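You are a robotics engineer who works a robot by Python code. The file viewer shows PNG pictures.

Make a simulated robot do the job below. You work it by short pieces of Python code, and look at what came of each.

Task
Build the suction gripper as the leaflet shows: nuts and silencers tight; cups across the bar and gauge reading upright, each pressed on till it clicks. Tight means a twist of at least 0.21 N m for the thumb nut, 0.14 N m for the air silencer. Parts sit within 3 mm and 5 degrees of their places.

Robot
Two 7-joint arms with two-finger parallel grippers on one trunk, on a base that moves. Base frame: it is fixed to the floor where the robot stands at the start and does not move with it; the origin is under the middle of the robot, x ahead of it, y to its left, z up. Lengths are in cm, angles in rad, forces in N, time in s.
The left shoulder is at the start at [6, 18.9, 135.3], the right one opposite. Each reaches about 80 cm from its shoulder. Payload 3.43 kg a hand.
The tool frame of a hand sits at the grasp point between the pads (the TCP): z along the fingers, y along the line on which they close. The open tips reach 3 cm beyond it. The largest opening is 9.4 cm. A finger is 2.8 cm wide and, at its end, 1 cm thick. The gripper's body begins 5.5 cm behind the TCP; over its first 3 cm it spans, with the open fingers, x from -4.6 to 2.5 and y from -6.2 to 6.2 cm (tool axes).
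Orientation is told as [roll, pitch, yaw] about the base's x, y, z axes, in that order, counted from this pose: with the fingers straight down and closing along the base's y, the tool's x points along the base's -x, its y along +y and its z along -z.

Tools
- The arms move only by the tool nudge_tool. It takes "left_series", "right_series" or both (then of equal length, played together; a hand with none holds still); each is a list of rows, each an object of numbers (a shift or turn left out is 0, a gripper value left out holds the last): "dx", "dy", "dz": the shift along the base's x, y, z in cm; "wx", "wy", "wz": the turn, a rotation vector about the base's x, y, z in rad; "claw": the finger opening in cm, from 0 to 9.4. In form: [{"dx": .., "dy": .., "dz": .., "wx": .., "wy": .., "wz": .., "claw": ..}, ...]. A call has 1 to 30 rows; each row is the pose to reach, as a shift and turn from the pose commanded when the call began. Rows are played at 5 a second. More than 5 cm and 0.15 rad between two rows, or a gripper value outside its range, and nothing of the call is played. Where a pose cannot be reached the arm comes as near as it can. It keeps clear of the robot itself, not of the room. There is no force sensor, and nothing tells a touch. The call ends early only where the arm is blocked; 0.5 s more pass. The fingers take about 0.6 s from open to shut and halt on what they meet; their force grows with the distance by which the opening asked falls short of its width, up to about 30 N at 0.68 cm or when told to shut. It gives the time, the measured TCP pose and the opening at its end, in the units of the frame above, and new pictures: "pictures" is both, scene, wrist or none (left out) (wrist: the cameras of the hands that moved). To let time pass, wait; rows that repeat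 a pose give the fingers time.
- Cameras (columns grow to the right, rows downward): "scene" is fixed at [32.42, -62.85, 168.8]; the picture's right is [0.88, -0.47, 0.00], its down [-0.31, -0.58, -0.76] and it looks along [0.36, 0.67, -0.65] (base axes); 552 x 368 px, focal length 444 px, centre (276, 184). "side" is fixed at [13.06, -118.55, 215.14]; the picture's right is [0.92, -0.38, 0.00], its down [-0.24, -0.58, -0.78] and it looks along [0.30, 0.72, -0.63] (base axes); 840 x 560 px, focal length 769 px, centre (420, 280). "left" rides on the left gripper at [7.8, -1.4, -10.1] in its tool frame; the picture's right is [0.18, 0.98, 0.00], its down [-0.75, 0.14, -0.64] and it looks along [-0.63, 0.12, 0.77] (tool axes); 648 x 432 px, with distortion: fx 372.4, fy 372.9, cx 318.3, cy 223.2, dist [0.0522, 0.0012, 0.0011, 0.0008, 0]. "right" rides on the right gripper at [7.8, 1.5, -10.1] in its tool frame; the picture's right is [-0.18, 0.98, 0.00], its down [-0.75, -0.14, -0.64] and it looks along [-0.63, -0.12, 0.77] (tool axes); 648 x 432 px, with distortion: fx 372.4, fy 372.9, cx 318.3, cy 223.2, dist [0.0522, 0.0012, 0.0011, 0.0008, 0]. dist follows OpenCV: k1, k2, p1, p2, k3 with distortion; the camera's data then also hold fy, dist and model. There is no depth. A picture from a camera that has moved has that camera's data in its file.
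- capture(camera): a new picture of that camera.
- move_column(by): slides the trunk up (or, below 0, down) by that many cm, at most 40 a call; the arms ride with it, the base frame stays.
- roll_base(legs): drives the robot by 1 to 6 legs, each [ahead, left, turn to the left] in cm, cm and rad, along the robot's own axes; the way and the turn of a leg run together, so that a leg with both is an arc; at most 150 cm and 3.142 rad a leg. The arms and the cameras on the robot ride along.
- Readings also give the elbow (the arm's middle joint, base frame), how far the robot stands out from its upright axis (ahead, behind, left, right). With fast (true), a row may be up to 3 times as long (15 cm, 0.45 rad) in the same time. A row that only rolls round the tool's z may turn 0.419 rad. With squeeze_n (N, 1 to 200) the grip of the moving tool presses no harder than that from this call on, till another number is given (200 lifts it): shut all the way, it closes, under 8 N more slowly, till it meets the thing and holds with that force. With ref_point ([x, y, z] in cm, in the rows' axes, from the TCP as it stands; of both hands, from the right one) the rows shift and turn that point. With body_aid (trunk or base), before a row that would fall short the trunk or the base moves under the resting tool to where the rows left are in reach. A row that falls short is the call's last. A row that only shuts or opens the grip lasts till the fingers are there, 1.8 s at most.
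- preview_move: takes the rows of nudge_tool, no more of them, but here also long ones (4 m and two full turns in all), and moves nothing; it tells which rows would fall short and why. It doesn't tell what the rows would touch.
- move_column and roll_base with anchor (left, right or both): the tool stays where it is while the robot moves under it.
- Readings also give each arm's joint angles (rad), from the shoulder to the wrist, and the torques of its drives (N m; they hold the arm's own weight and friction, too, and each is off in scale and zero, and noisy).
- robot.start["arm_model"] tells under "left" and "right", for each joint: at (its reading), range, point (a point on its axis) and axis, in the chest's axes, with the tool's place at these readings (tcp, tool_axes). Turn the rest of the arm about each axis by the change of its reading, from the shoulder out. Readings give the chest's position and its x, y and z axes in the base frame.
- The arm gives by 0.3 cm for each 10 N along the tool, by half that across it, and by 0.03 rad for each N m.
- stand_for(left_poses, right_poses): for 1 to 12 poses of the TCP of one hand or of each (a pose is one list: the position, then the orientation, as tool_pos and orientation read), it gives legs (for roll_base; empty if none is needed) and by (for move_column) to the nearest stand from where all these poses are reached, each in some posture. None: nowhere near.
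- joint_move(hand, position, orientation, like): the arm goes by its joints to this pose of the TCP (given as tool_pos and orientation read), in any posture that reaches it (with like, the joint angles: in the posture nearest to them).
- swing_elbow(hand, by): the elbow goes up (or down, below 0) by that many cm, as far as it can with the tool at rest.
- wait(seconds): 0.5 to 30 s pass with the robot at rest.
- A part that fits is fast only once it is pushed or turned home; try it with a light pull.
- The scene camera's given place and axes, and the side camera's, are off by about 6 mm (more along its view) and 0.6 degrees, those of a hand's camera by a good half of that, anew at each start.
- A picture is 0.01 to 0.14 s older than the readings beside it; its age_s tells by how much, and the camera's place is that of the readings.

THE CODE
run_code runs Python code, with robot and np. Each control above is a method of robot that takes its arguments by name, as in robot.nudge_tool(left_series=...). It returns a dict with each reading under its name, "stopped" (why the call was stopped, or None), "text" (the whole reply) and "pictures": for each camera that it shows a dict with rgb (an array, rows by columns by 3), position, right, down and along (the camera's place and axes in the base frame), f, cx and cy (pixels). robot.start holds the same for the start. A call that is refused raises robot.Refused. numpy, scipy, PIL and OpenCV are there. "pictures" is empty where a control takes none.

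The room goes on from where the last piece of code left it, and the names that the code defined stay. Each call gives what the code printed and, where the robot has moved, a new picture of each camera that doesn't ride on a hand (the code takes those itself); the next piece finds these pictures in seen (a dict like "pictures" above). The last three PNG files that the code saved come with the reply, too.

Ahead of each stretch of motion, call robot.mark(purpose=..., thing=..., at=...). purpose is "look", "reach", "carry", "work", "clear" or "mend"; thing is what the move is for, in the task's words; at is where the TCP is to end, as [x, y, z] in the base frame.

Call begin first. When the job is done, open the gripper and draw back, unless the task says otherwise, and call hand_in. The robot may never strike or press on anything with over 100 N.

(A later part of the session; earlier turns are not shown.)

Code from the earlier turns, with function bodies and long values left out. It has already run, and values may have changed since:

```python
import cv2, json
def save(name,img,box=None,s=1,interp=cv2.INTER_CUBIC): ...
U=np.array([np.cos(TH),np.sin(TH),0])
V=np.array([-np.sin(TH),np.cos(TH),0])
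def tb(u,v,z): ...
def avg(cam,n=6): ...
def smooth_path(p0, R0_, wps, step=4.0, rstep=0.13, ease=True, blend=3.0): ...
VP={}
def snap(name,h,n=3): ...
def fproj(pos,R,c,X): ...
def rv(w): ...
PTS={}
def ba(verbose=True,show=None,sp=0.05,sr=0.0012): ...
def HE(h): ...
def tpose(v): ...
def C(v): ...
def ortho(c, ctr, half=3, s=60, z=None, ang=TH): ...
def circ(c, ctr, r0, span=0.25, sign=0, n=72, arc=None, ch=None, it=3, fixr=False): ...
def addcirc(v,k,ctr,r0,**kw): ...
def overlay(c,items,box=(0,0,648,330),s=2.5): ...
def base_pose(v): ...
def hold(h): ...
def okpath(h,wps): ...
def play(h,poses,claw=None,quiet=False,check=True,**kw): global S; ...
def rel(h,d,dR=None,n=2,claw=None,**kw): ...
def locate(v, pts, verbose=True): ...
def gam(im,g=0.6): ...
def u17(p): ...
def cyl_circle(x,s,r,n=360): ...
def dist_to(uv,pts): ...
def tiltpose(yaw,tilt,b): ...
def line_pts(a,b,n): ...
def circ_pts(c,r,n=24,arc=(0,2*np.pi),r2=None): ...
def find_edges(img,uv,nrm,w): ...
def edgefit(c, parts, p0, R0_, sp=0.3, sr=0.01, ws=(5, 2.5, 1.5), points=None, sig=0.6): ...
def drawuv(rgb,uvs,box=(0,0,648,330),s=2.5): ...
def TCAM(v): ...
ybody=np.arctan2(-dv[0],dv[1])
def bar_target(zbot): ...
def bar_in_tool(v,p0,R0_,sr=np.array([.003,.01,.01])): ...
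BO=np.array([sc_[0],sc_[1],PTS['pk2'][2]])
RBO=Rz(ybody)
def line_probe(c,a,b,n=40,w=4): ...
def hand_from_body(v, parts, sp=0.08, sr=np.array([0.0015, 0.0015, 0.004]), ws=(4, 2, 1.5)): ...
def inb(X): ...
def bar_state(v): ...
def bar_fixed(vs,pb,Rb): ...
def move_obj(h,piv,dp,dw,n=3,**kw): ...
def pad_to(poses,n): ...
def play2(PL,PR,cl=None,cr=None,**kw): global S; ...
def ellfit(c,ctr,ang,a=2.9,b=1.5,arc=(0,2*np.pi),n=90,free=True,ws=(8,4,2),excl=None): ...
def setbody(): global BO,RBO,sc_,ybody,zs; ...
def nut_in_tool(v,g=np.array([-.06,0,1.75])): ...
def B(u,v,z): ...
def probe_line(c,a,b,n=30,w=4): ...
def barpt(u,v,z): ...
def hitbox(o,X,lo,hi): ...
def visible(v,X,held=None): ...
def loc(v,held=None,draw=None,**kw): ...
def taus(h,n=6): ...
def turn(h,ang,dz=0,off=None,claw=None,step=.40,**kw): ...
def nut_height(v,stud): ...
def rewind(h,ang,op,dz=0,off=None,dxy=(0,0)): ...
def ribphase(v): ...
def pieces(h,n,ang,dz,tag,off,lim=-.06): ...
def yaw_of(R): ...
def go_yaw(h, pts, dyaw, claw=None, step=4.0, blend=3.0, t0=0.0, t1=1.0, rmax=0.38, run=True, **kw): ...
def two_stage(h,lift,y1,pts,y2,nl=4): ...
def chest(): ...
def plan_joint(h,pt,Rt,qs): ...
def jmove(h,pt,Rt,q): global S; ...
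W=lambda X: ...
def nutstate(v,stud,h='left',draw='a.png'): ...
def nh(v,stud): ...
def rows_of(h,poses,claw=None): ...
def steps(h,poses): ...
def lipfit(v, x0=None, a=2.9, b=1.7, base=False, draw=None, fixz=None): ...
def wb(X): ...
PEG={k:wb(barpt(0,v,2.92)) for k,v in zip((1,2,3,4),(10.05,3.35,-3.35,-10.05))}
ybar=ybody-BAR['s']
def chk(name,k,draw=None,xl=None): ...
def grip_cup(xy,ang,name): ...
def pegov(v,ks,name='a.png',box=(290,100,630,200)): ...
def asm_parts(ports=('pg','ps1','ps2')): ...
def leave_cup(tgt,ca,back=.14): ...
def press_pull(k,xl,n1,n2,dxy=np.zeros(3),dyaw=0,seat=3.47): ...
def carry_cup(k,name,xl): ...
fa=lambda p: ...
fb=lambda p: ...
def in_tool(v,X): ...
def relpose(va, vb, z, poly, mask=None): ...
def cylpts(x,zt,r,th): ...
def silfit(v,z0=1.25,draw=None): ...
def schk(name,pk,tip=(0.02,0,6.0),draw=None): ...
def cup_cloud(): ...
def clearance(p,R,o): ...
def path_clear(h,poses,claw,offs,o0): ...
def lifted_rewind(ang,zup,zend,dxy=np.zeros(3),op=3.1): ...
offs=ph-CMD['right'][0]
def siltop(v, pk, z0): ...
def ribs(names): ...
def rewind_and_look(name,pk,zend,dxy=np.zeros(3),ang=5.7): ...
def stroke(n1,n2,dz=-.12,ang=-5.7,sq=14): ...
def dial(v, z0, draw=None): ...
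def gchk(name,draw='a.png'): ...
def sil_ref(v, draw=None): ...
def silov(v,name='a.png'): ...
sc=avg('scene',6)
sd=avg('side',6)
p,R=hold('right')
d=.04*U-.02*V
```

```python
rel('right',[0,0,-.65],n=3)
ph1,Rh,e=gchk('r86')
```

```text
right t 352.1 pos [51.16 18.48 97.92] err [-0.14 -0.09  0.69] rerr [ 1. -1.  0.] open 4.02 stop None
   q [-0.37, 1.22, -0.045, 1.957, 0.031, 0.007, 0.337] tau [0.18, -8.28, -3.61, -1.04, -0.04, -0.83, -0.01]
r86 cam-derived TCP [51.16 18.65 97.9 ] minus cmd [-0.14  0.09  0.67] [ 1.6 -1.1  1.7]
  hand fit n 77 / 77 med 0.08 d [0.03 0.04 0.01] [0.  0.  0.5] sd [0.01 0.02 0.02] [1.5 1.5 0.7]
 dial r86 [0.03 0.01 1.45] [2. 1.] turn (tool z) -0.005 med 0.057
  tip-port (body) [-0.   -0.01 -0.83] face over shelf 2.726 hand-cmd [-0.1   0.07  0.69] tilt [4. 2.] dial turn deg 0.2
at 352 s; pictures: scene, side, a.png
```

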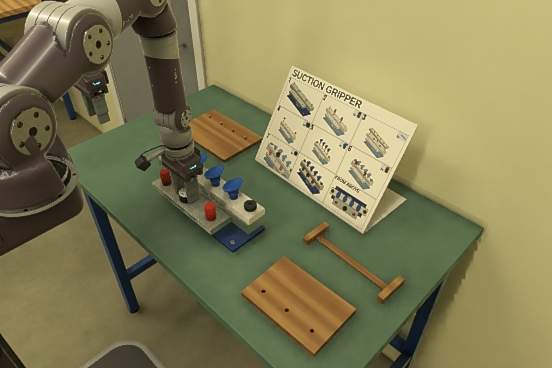

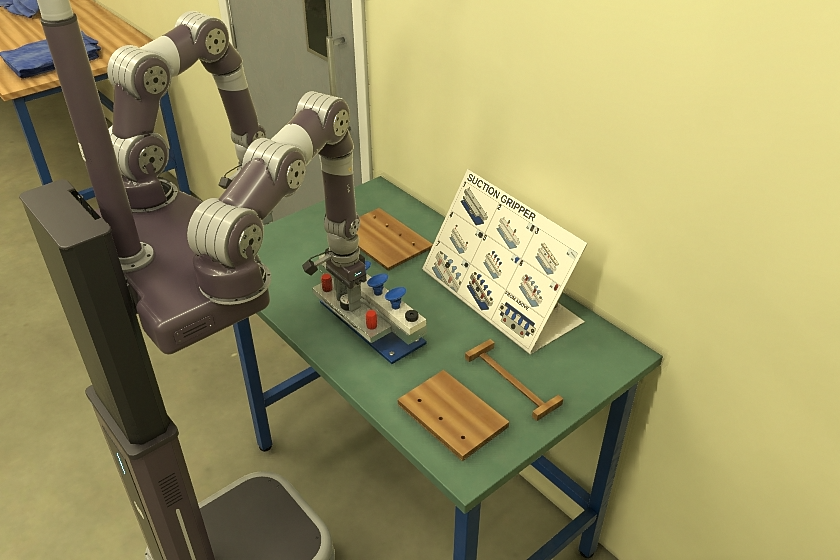

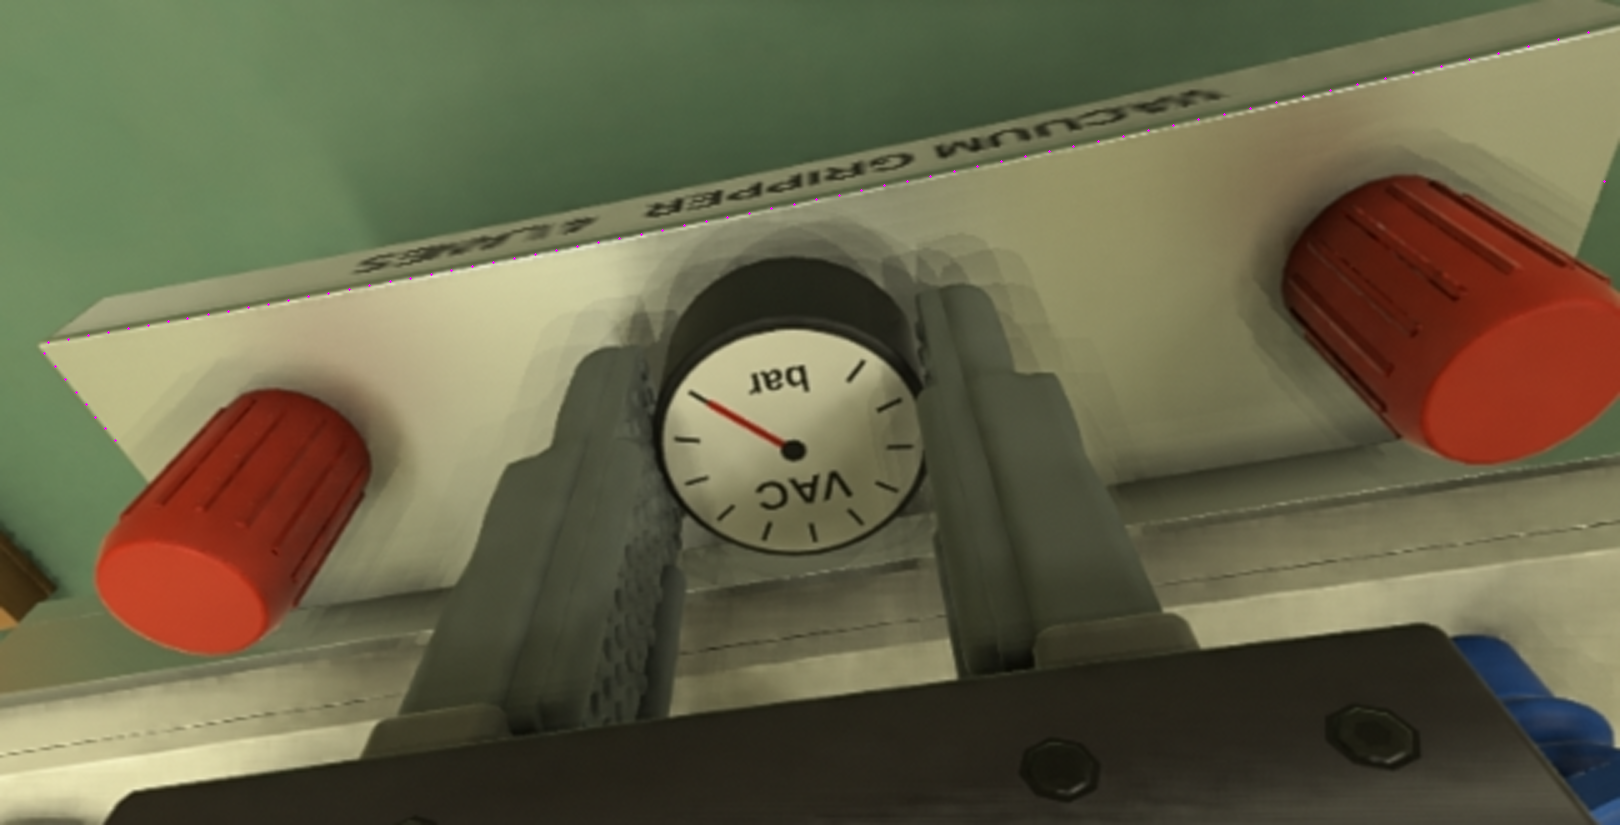

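```python
p,R=hold('right')
play('right',[(p+[0,0,.77*s],R) for s in(.5,.82,1)])
ph2,Rh,e=gchk('r87');print('rise',ph2[2]-ph1[2])
```

```text
right t 352.8 pos [51.17 18.48 97.92] err [-0.13 -0.09 -0.08] rerr [ 3. -1.  0.] open 4.02 stop None
   q [-0.372, 1.213, -0.04, 1.963, 0.04, 0.002, 0.33] tau [0.51, -15.51, -7.03, -0.82, 0.07, -0.18, 0.02]
r87 cam-derived TCP [51.16 18.65 97.9 ] minus cmd [-0.14  0.09 -0.1 ] [ 1.7 -0.8  1.5]
  hand fit n 77 / 77 med 0.08 d [0.02 0.03 0.02] [-0.   0.   0.8] sd [0.01 0.02 0.02] [1.5 1.5 0.7]
 dial r87 [0.02 0.01 1.44] [1. 1.] turn (tool z) -0.005 med 0.056
  tip-port (body) [-0.   -0.01 -0.83] face over shelf 2.728 hand-cmd [-0.1   0.06 -0.07] tilt [3. 3.] dial turn deg 0.21
rise 0.0021474402078638377
at 353 s; pictures: scene, side, a.png
```

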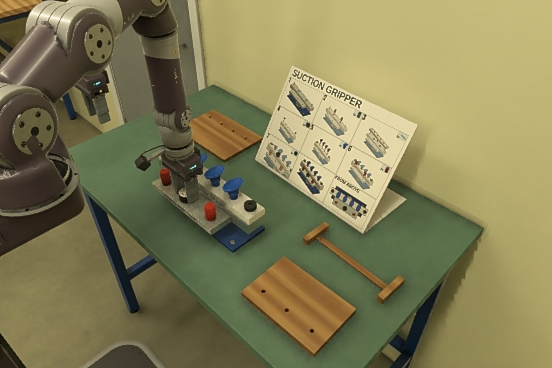

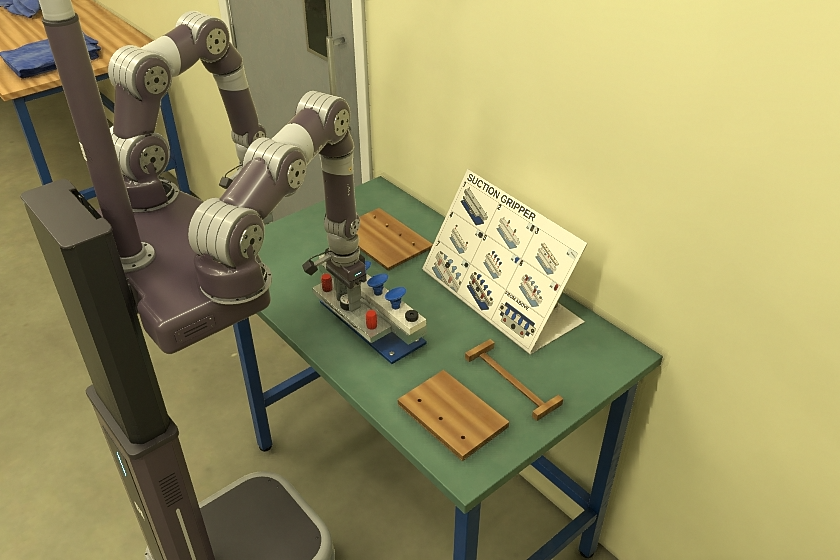

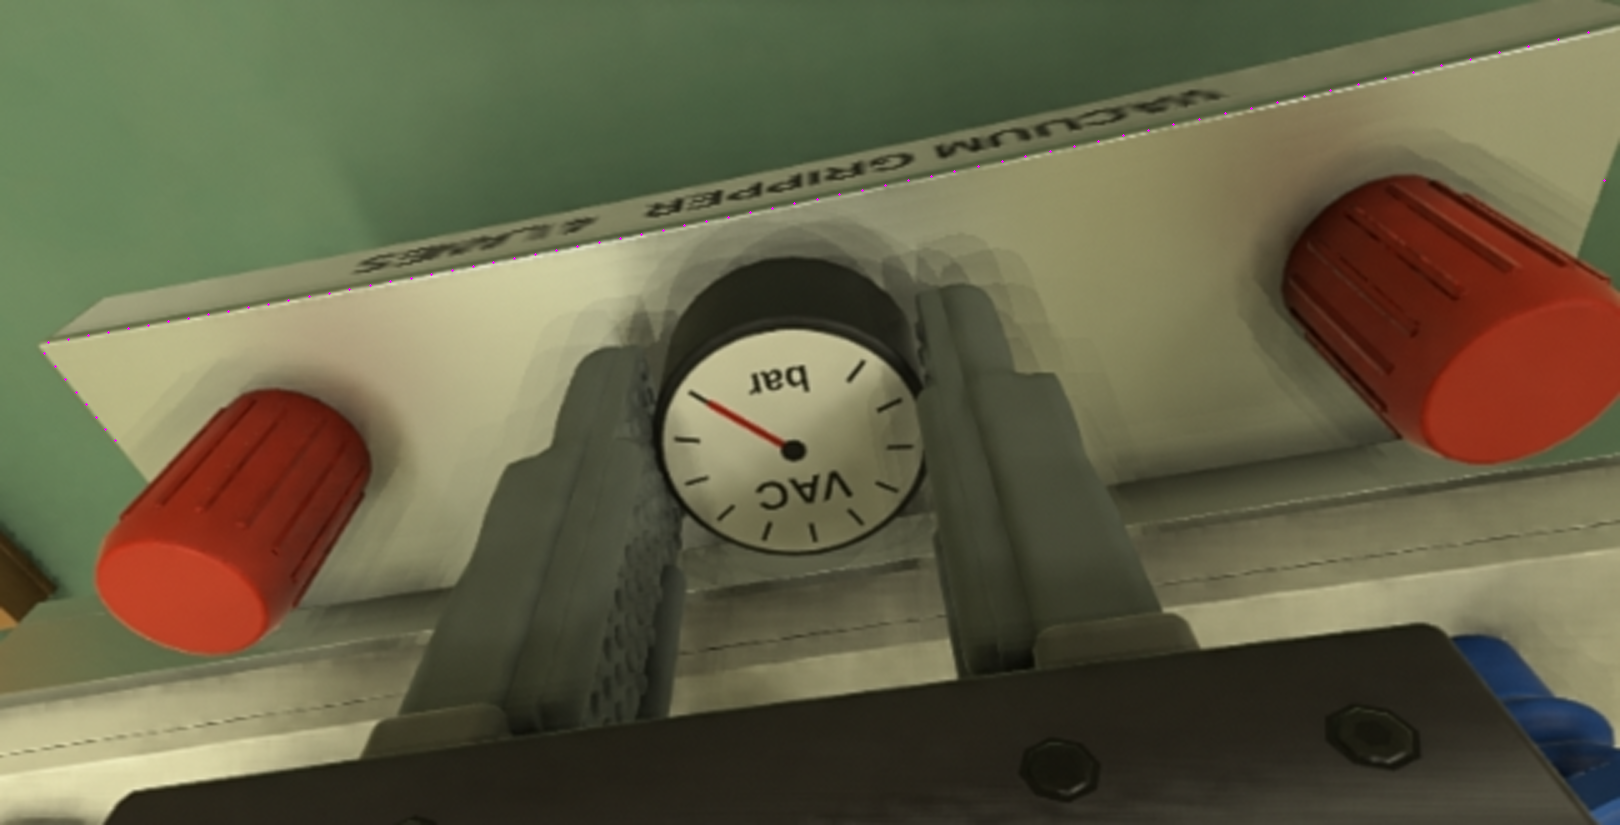

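```python
rel('right',[0,0,.08],n=1)
ph3,Rh,e=gchk('r88');print('rise',ph3[2]-ph1[2])
```

```text
right t 353.1 pos [51.17 18.48 97.92] err [-0.13 -0.09 -0.16] rerr [ 3. -1.  0.] open 4.02 stop None
   q [-0.372, 1.213, -0.04, 1.963, 0.04, 0.0, 0.328] tau [0.08, -16.66, -7.66, -0.16, 0.11, 0.07, -0.01]
r88 cam-derived TCP [51.17 18.66 97.9 ] minus cmd [-0.13  0.09 -0.18] [ 1.9 -0.9  1.5]
  hand fit n 77 / 77 med 0.07 d [0.02 0.02 0.02] [-0.   0.   0.8] sd [0.01 0.02 0.02] [1.5 1.5 0.7]
 dial r88 [0.02 0.01 1.45] [1. 1.] turn (tool z) -0.0075 med 0.057
  tip-port (body) [-0.   -0.01 -0.83] face over shelf 2.727 hand-cmd [-0.1   0.06 -0.15] tilt [3. 3.] dial turn deg 0.35
rise 0.0008574933351894742
at 353 s; pictures: scene, side, a.png
```

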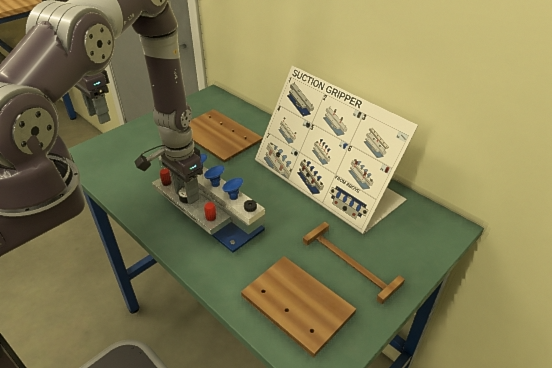

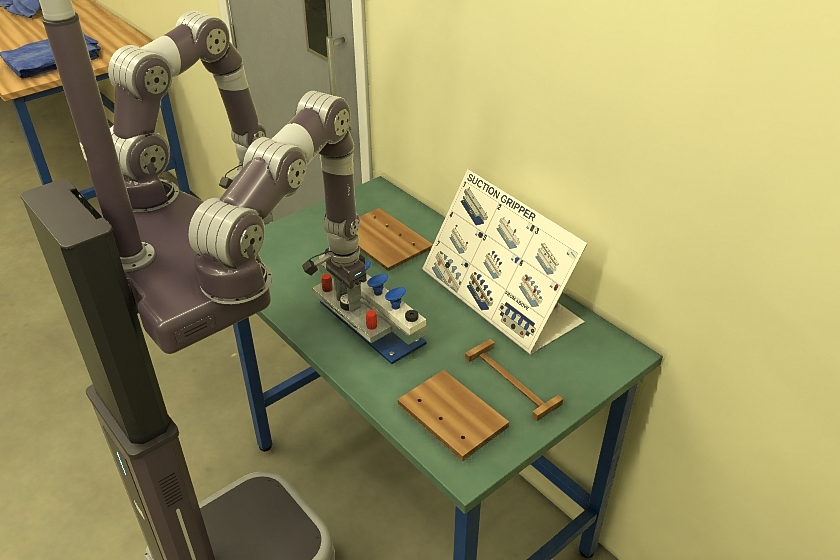

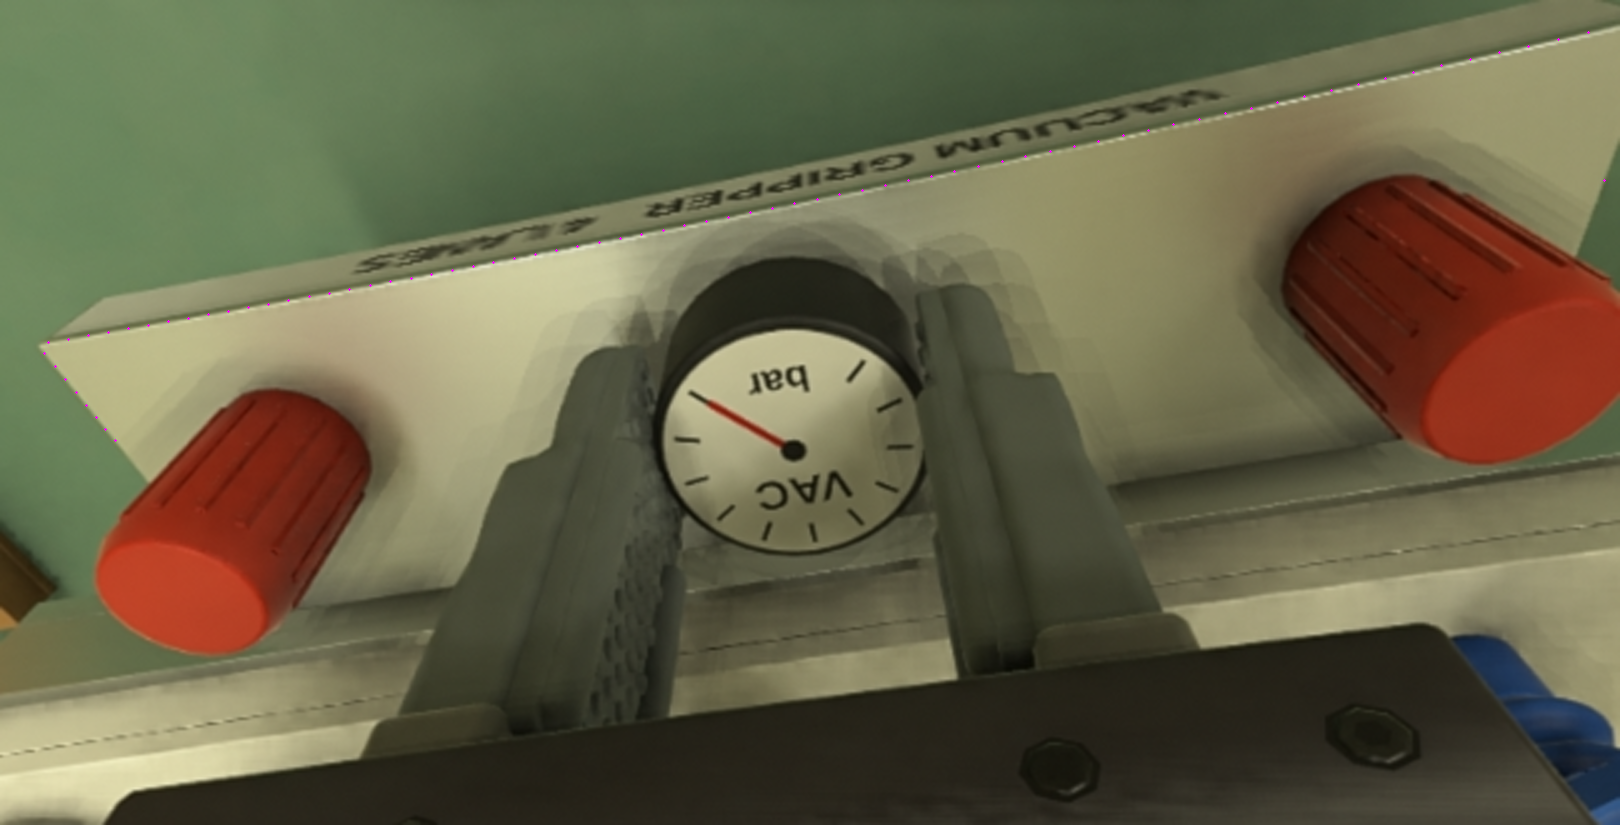

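```python
p,R=hold('right');p=p-[0,0,.22];end=tb(10.5,.5,114)
robot.mark(purpose='clear',thing='gauge',at=[float(a) for a in end])
P1=[(p,R),(p,R),(p+[0,0,.5],R),(p+[0,0,1.8],R)]
P2=smooth_path(P1[-1][0],R,[(p+[0,0,5]-U*.6,R),(end,R)],step=3.6,blend=2)
cl=[5.3]*5+list(np.linspace(5.8,9.4,len(P2)-1))
print(steps('right',P1+P2),min(path_clear('right',P1+P2,cl,offs,4.1)))
play('right',P1+P2,cl)
c=snap('r89','right',5);VP['r89']['cmd']=None
save('a.png',c['rgb'][::-1,::-1].copy(),None,2.3)
ph,Rh=loc('r89',None,None,sp=.2)
save('b.png',ortho(C('r89'),wb([-2.5,0,2.5]),(9,20),40,z=BO[2]+3.5,ang=ybody))
```

```text
[(0.22, 0.0), (0.0, 0.0), (0.5, 0.0), (1.3, 0.0), (1.63, 0.0), (3.13, 0.0), (3.11, 0.0), (3.21, 0.0), (2.3, 0.0), (1.1, 0.0)] 2.11
right t 355.5 pos [ 49.35  17.95 114.32] err [-0.08 -0.07  0.32] rerr [-3. -2.  0.] open 9.4 stop None
   q [-0.396, 0.714, -0.098, 2.264, -0.023, 0.258, 0.417] tau [-0.06, -10.62, -6.33, -2.38, 0.15, 0.11, 0.01]
r89 cam-derived TCP [ 49.37  18.01 114.15] minus cmd [-0.06 -0.01  0.15] [-3.9 -1.3  0.9]
  hand fit n 321 / 329 med 0.28 d [-0.    0.01 -0.2 ] [ 2.  -0.2  0.5] sd [0.03 0.03 0.02] [1.4 1.3 0.9]
at 356 s; pictures: scene, side, a.png, b.png
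```

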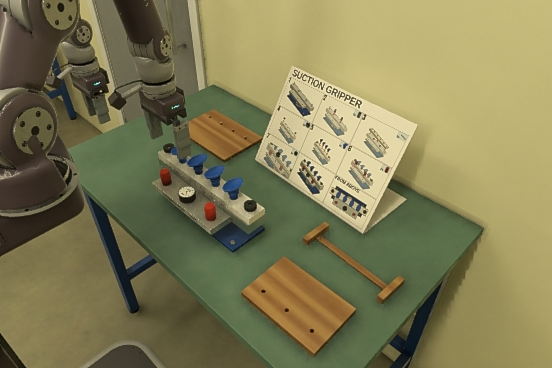

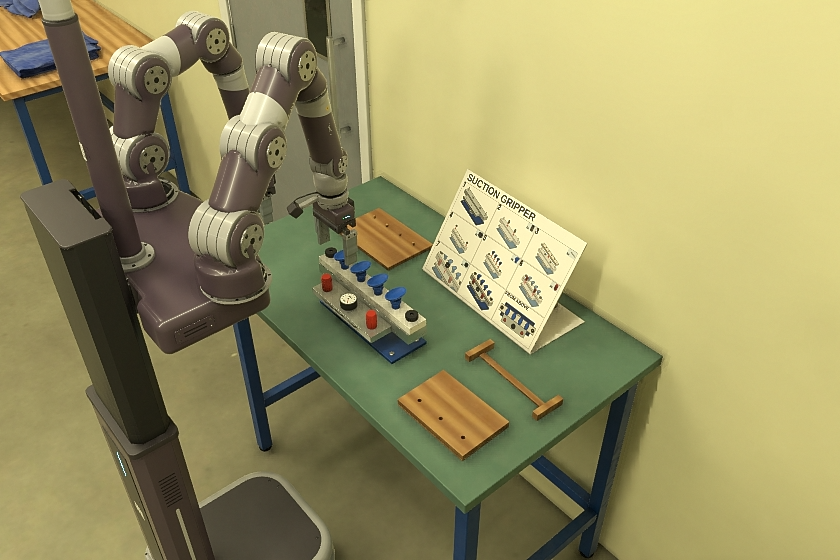

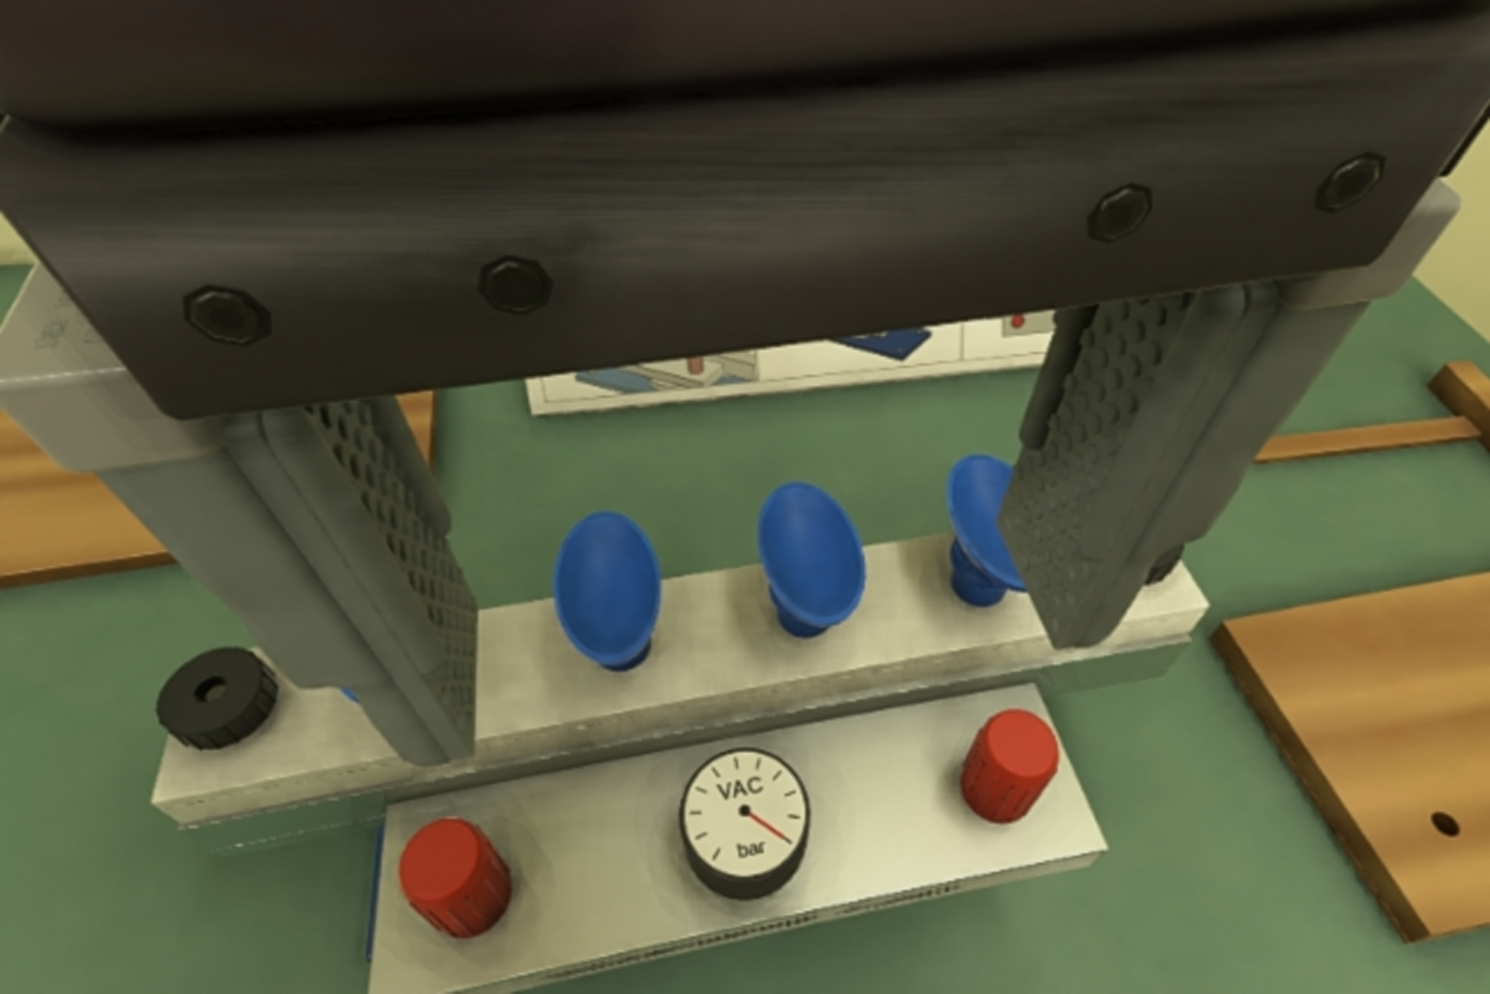

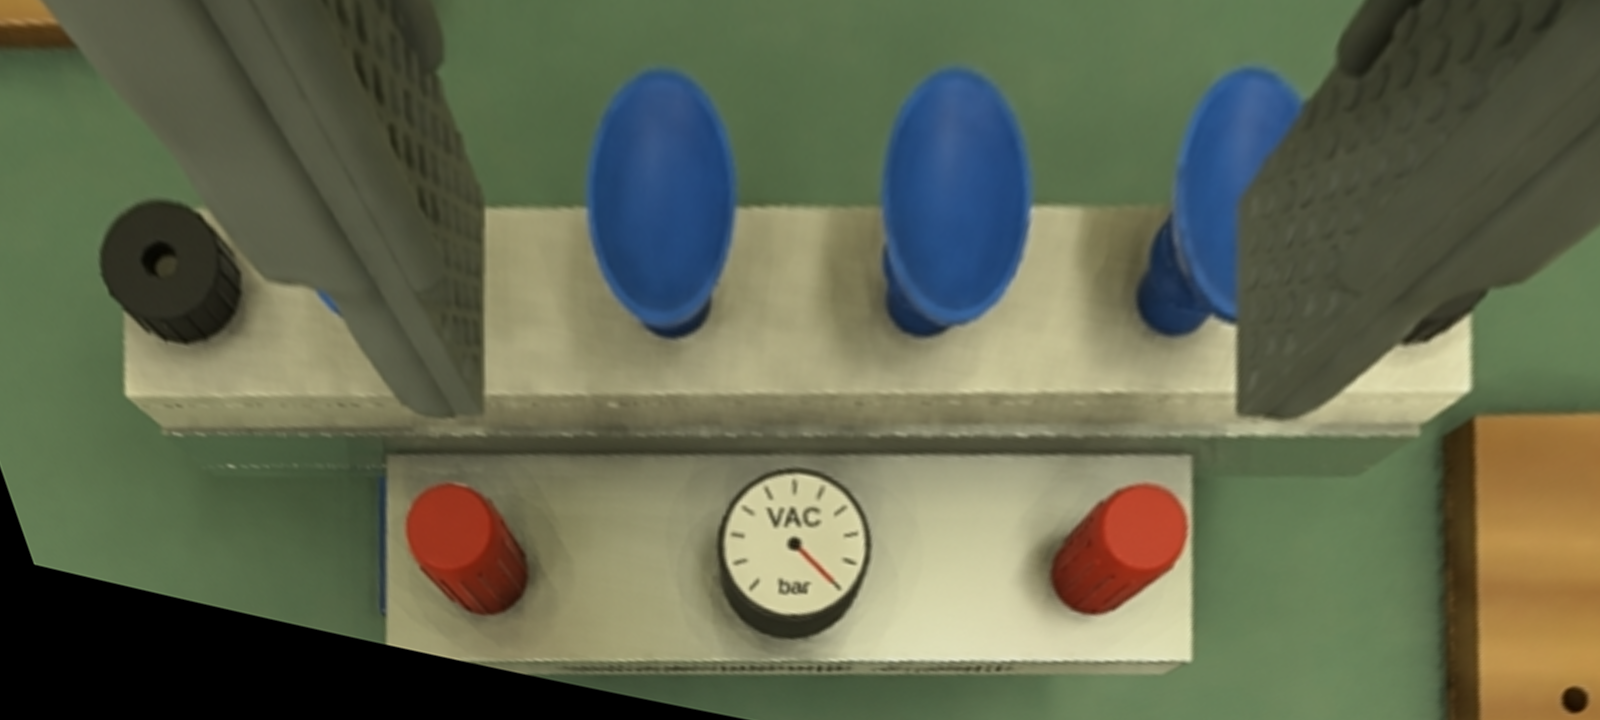

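```python
zl=BO[2]+1.8+4.03
for k in(2,3):
    x,uv,e=ellfit(C('r89'),np.r_[PEG[k][:2],zl],ybar,2.9,1.7,ws=(4,2),free=False);print('cup',k,np.round(RBO.T@(np.r_[x[:2],0]-PEG[k]*[1,1,0]),2),'deg',round(np.degrees(x[2]-ybar),1),round(e,2))
for k,v in((1,'r55'),(4,'r75')):
    x,uv,e=ellfit(C(v),np.r_[PEG[k][:2],zl],ybar,2.9,1.7,arc=(np.pi-1.2,np.pi+1.2),ws=(4,2),free=False);print('cup',k,np.round(RBO.T@(np.r_[x[:2],0]-PEG[k]*[1,1,0]),2),'deg',round(np.degrees(x[2]-ybar),1),round(e,2))
cl_=avg('left',3);save('a.png',cl_['rgb'],None,2)
sd=avg('side',5);s0=robot.start['pictures']['side']['rgb']
save('b.png',np.hstack([s0[160:480,290:620],sd['rgb'][160:480,290:620]]),None,2.4)
save('c.png',sd['rgb'],(300,235,440,370),7)
```

```text
cup 2 [ 0.05 -0.01  0.  ] deg 0.4 0.16
cup 3 [0.03 0.01 0.  ] deg -1.2 0.25
cup 1 [-0.03 -0.02  0.  ] deg 0.5 0.12
cup 4 [0.01 0.   0.  ] deg -0.0 0.12
at 356 s; pictures: a.png, b.png, c.png
```

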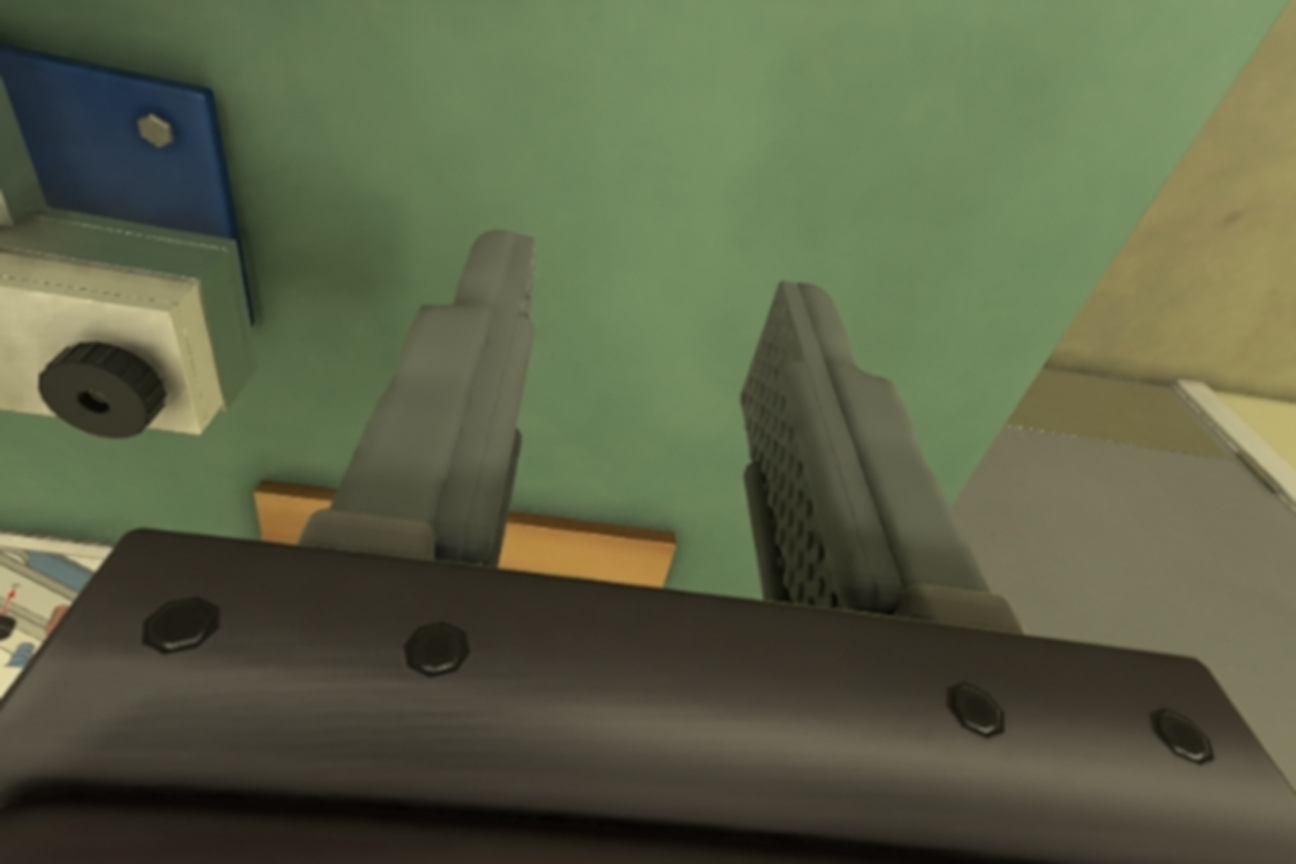

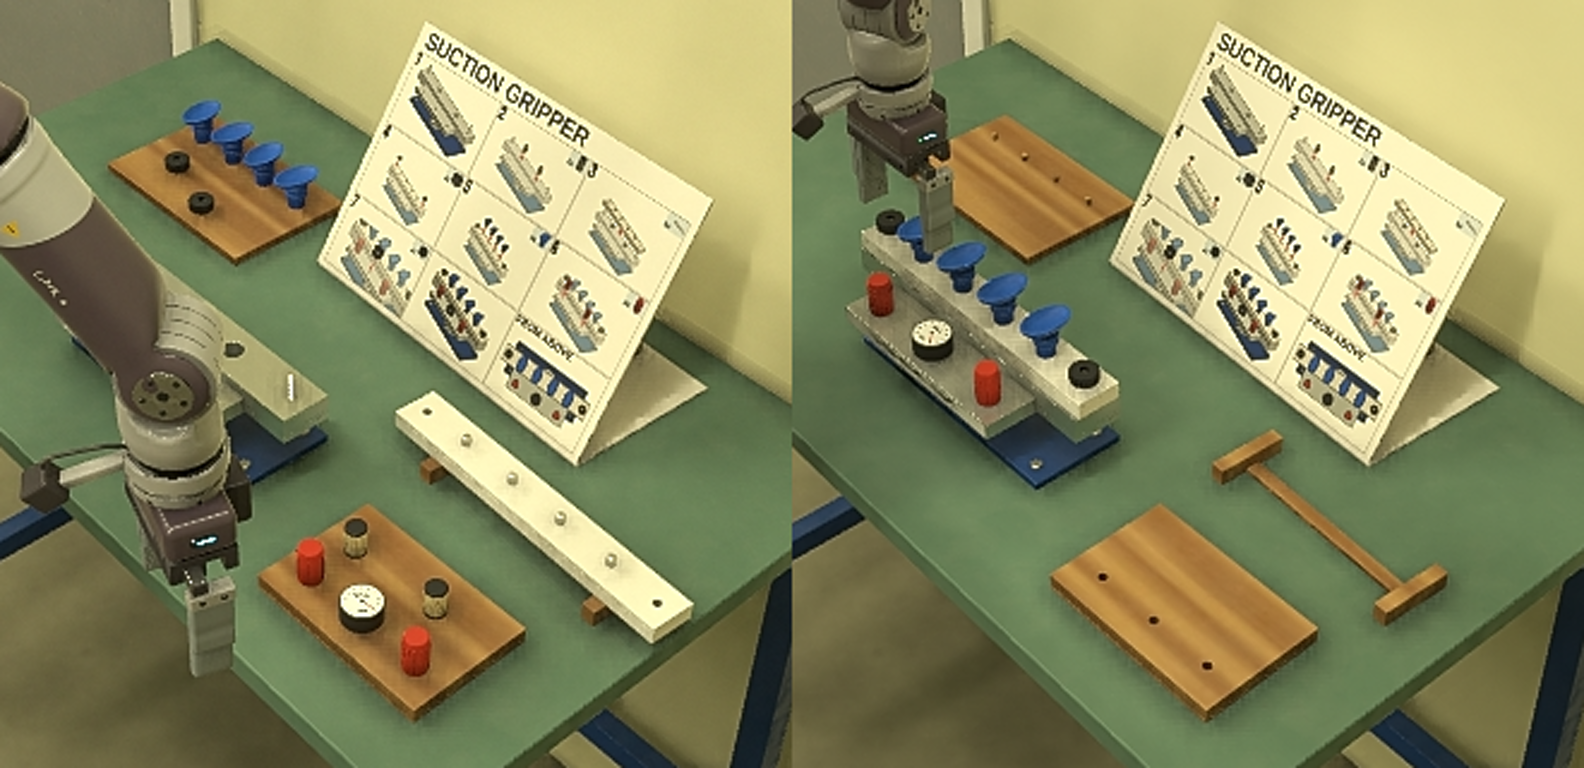

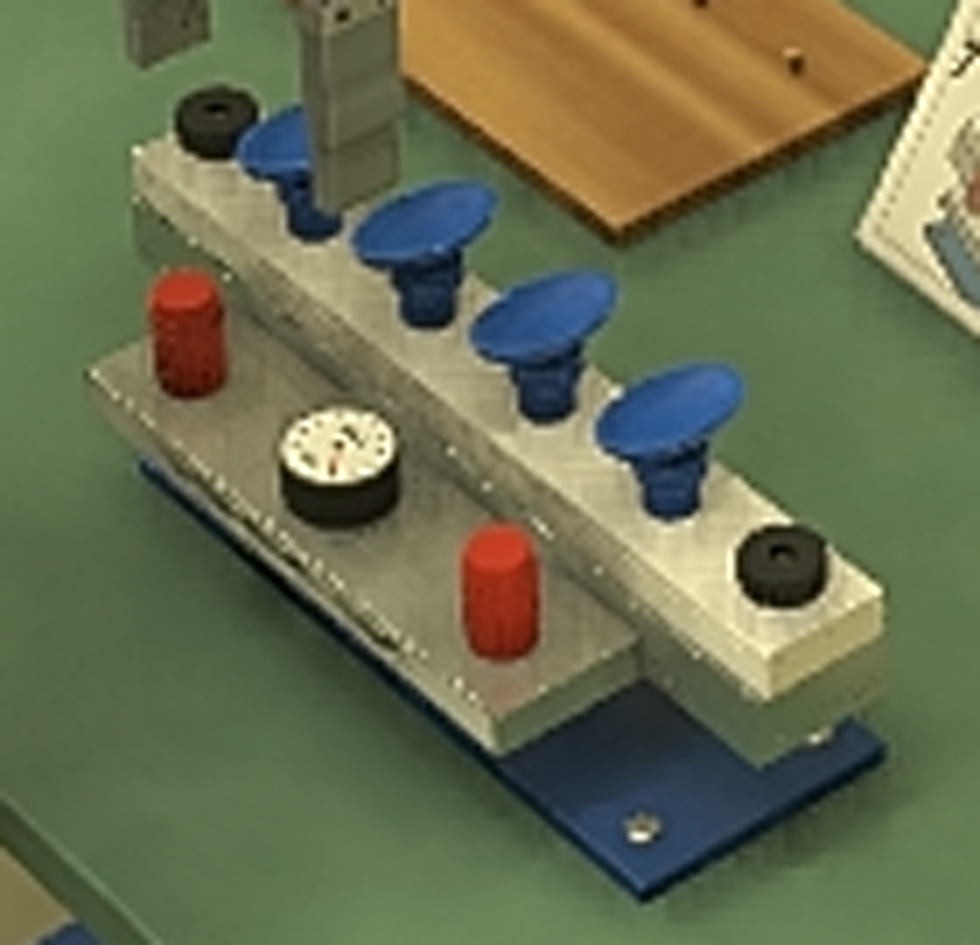

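Request:
hand_in()

```text
Handed in.
```

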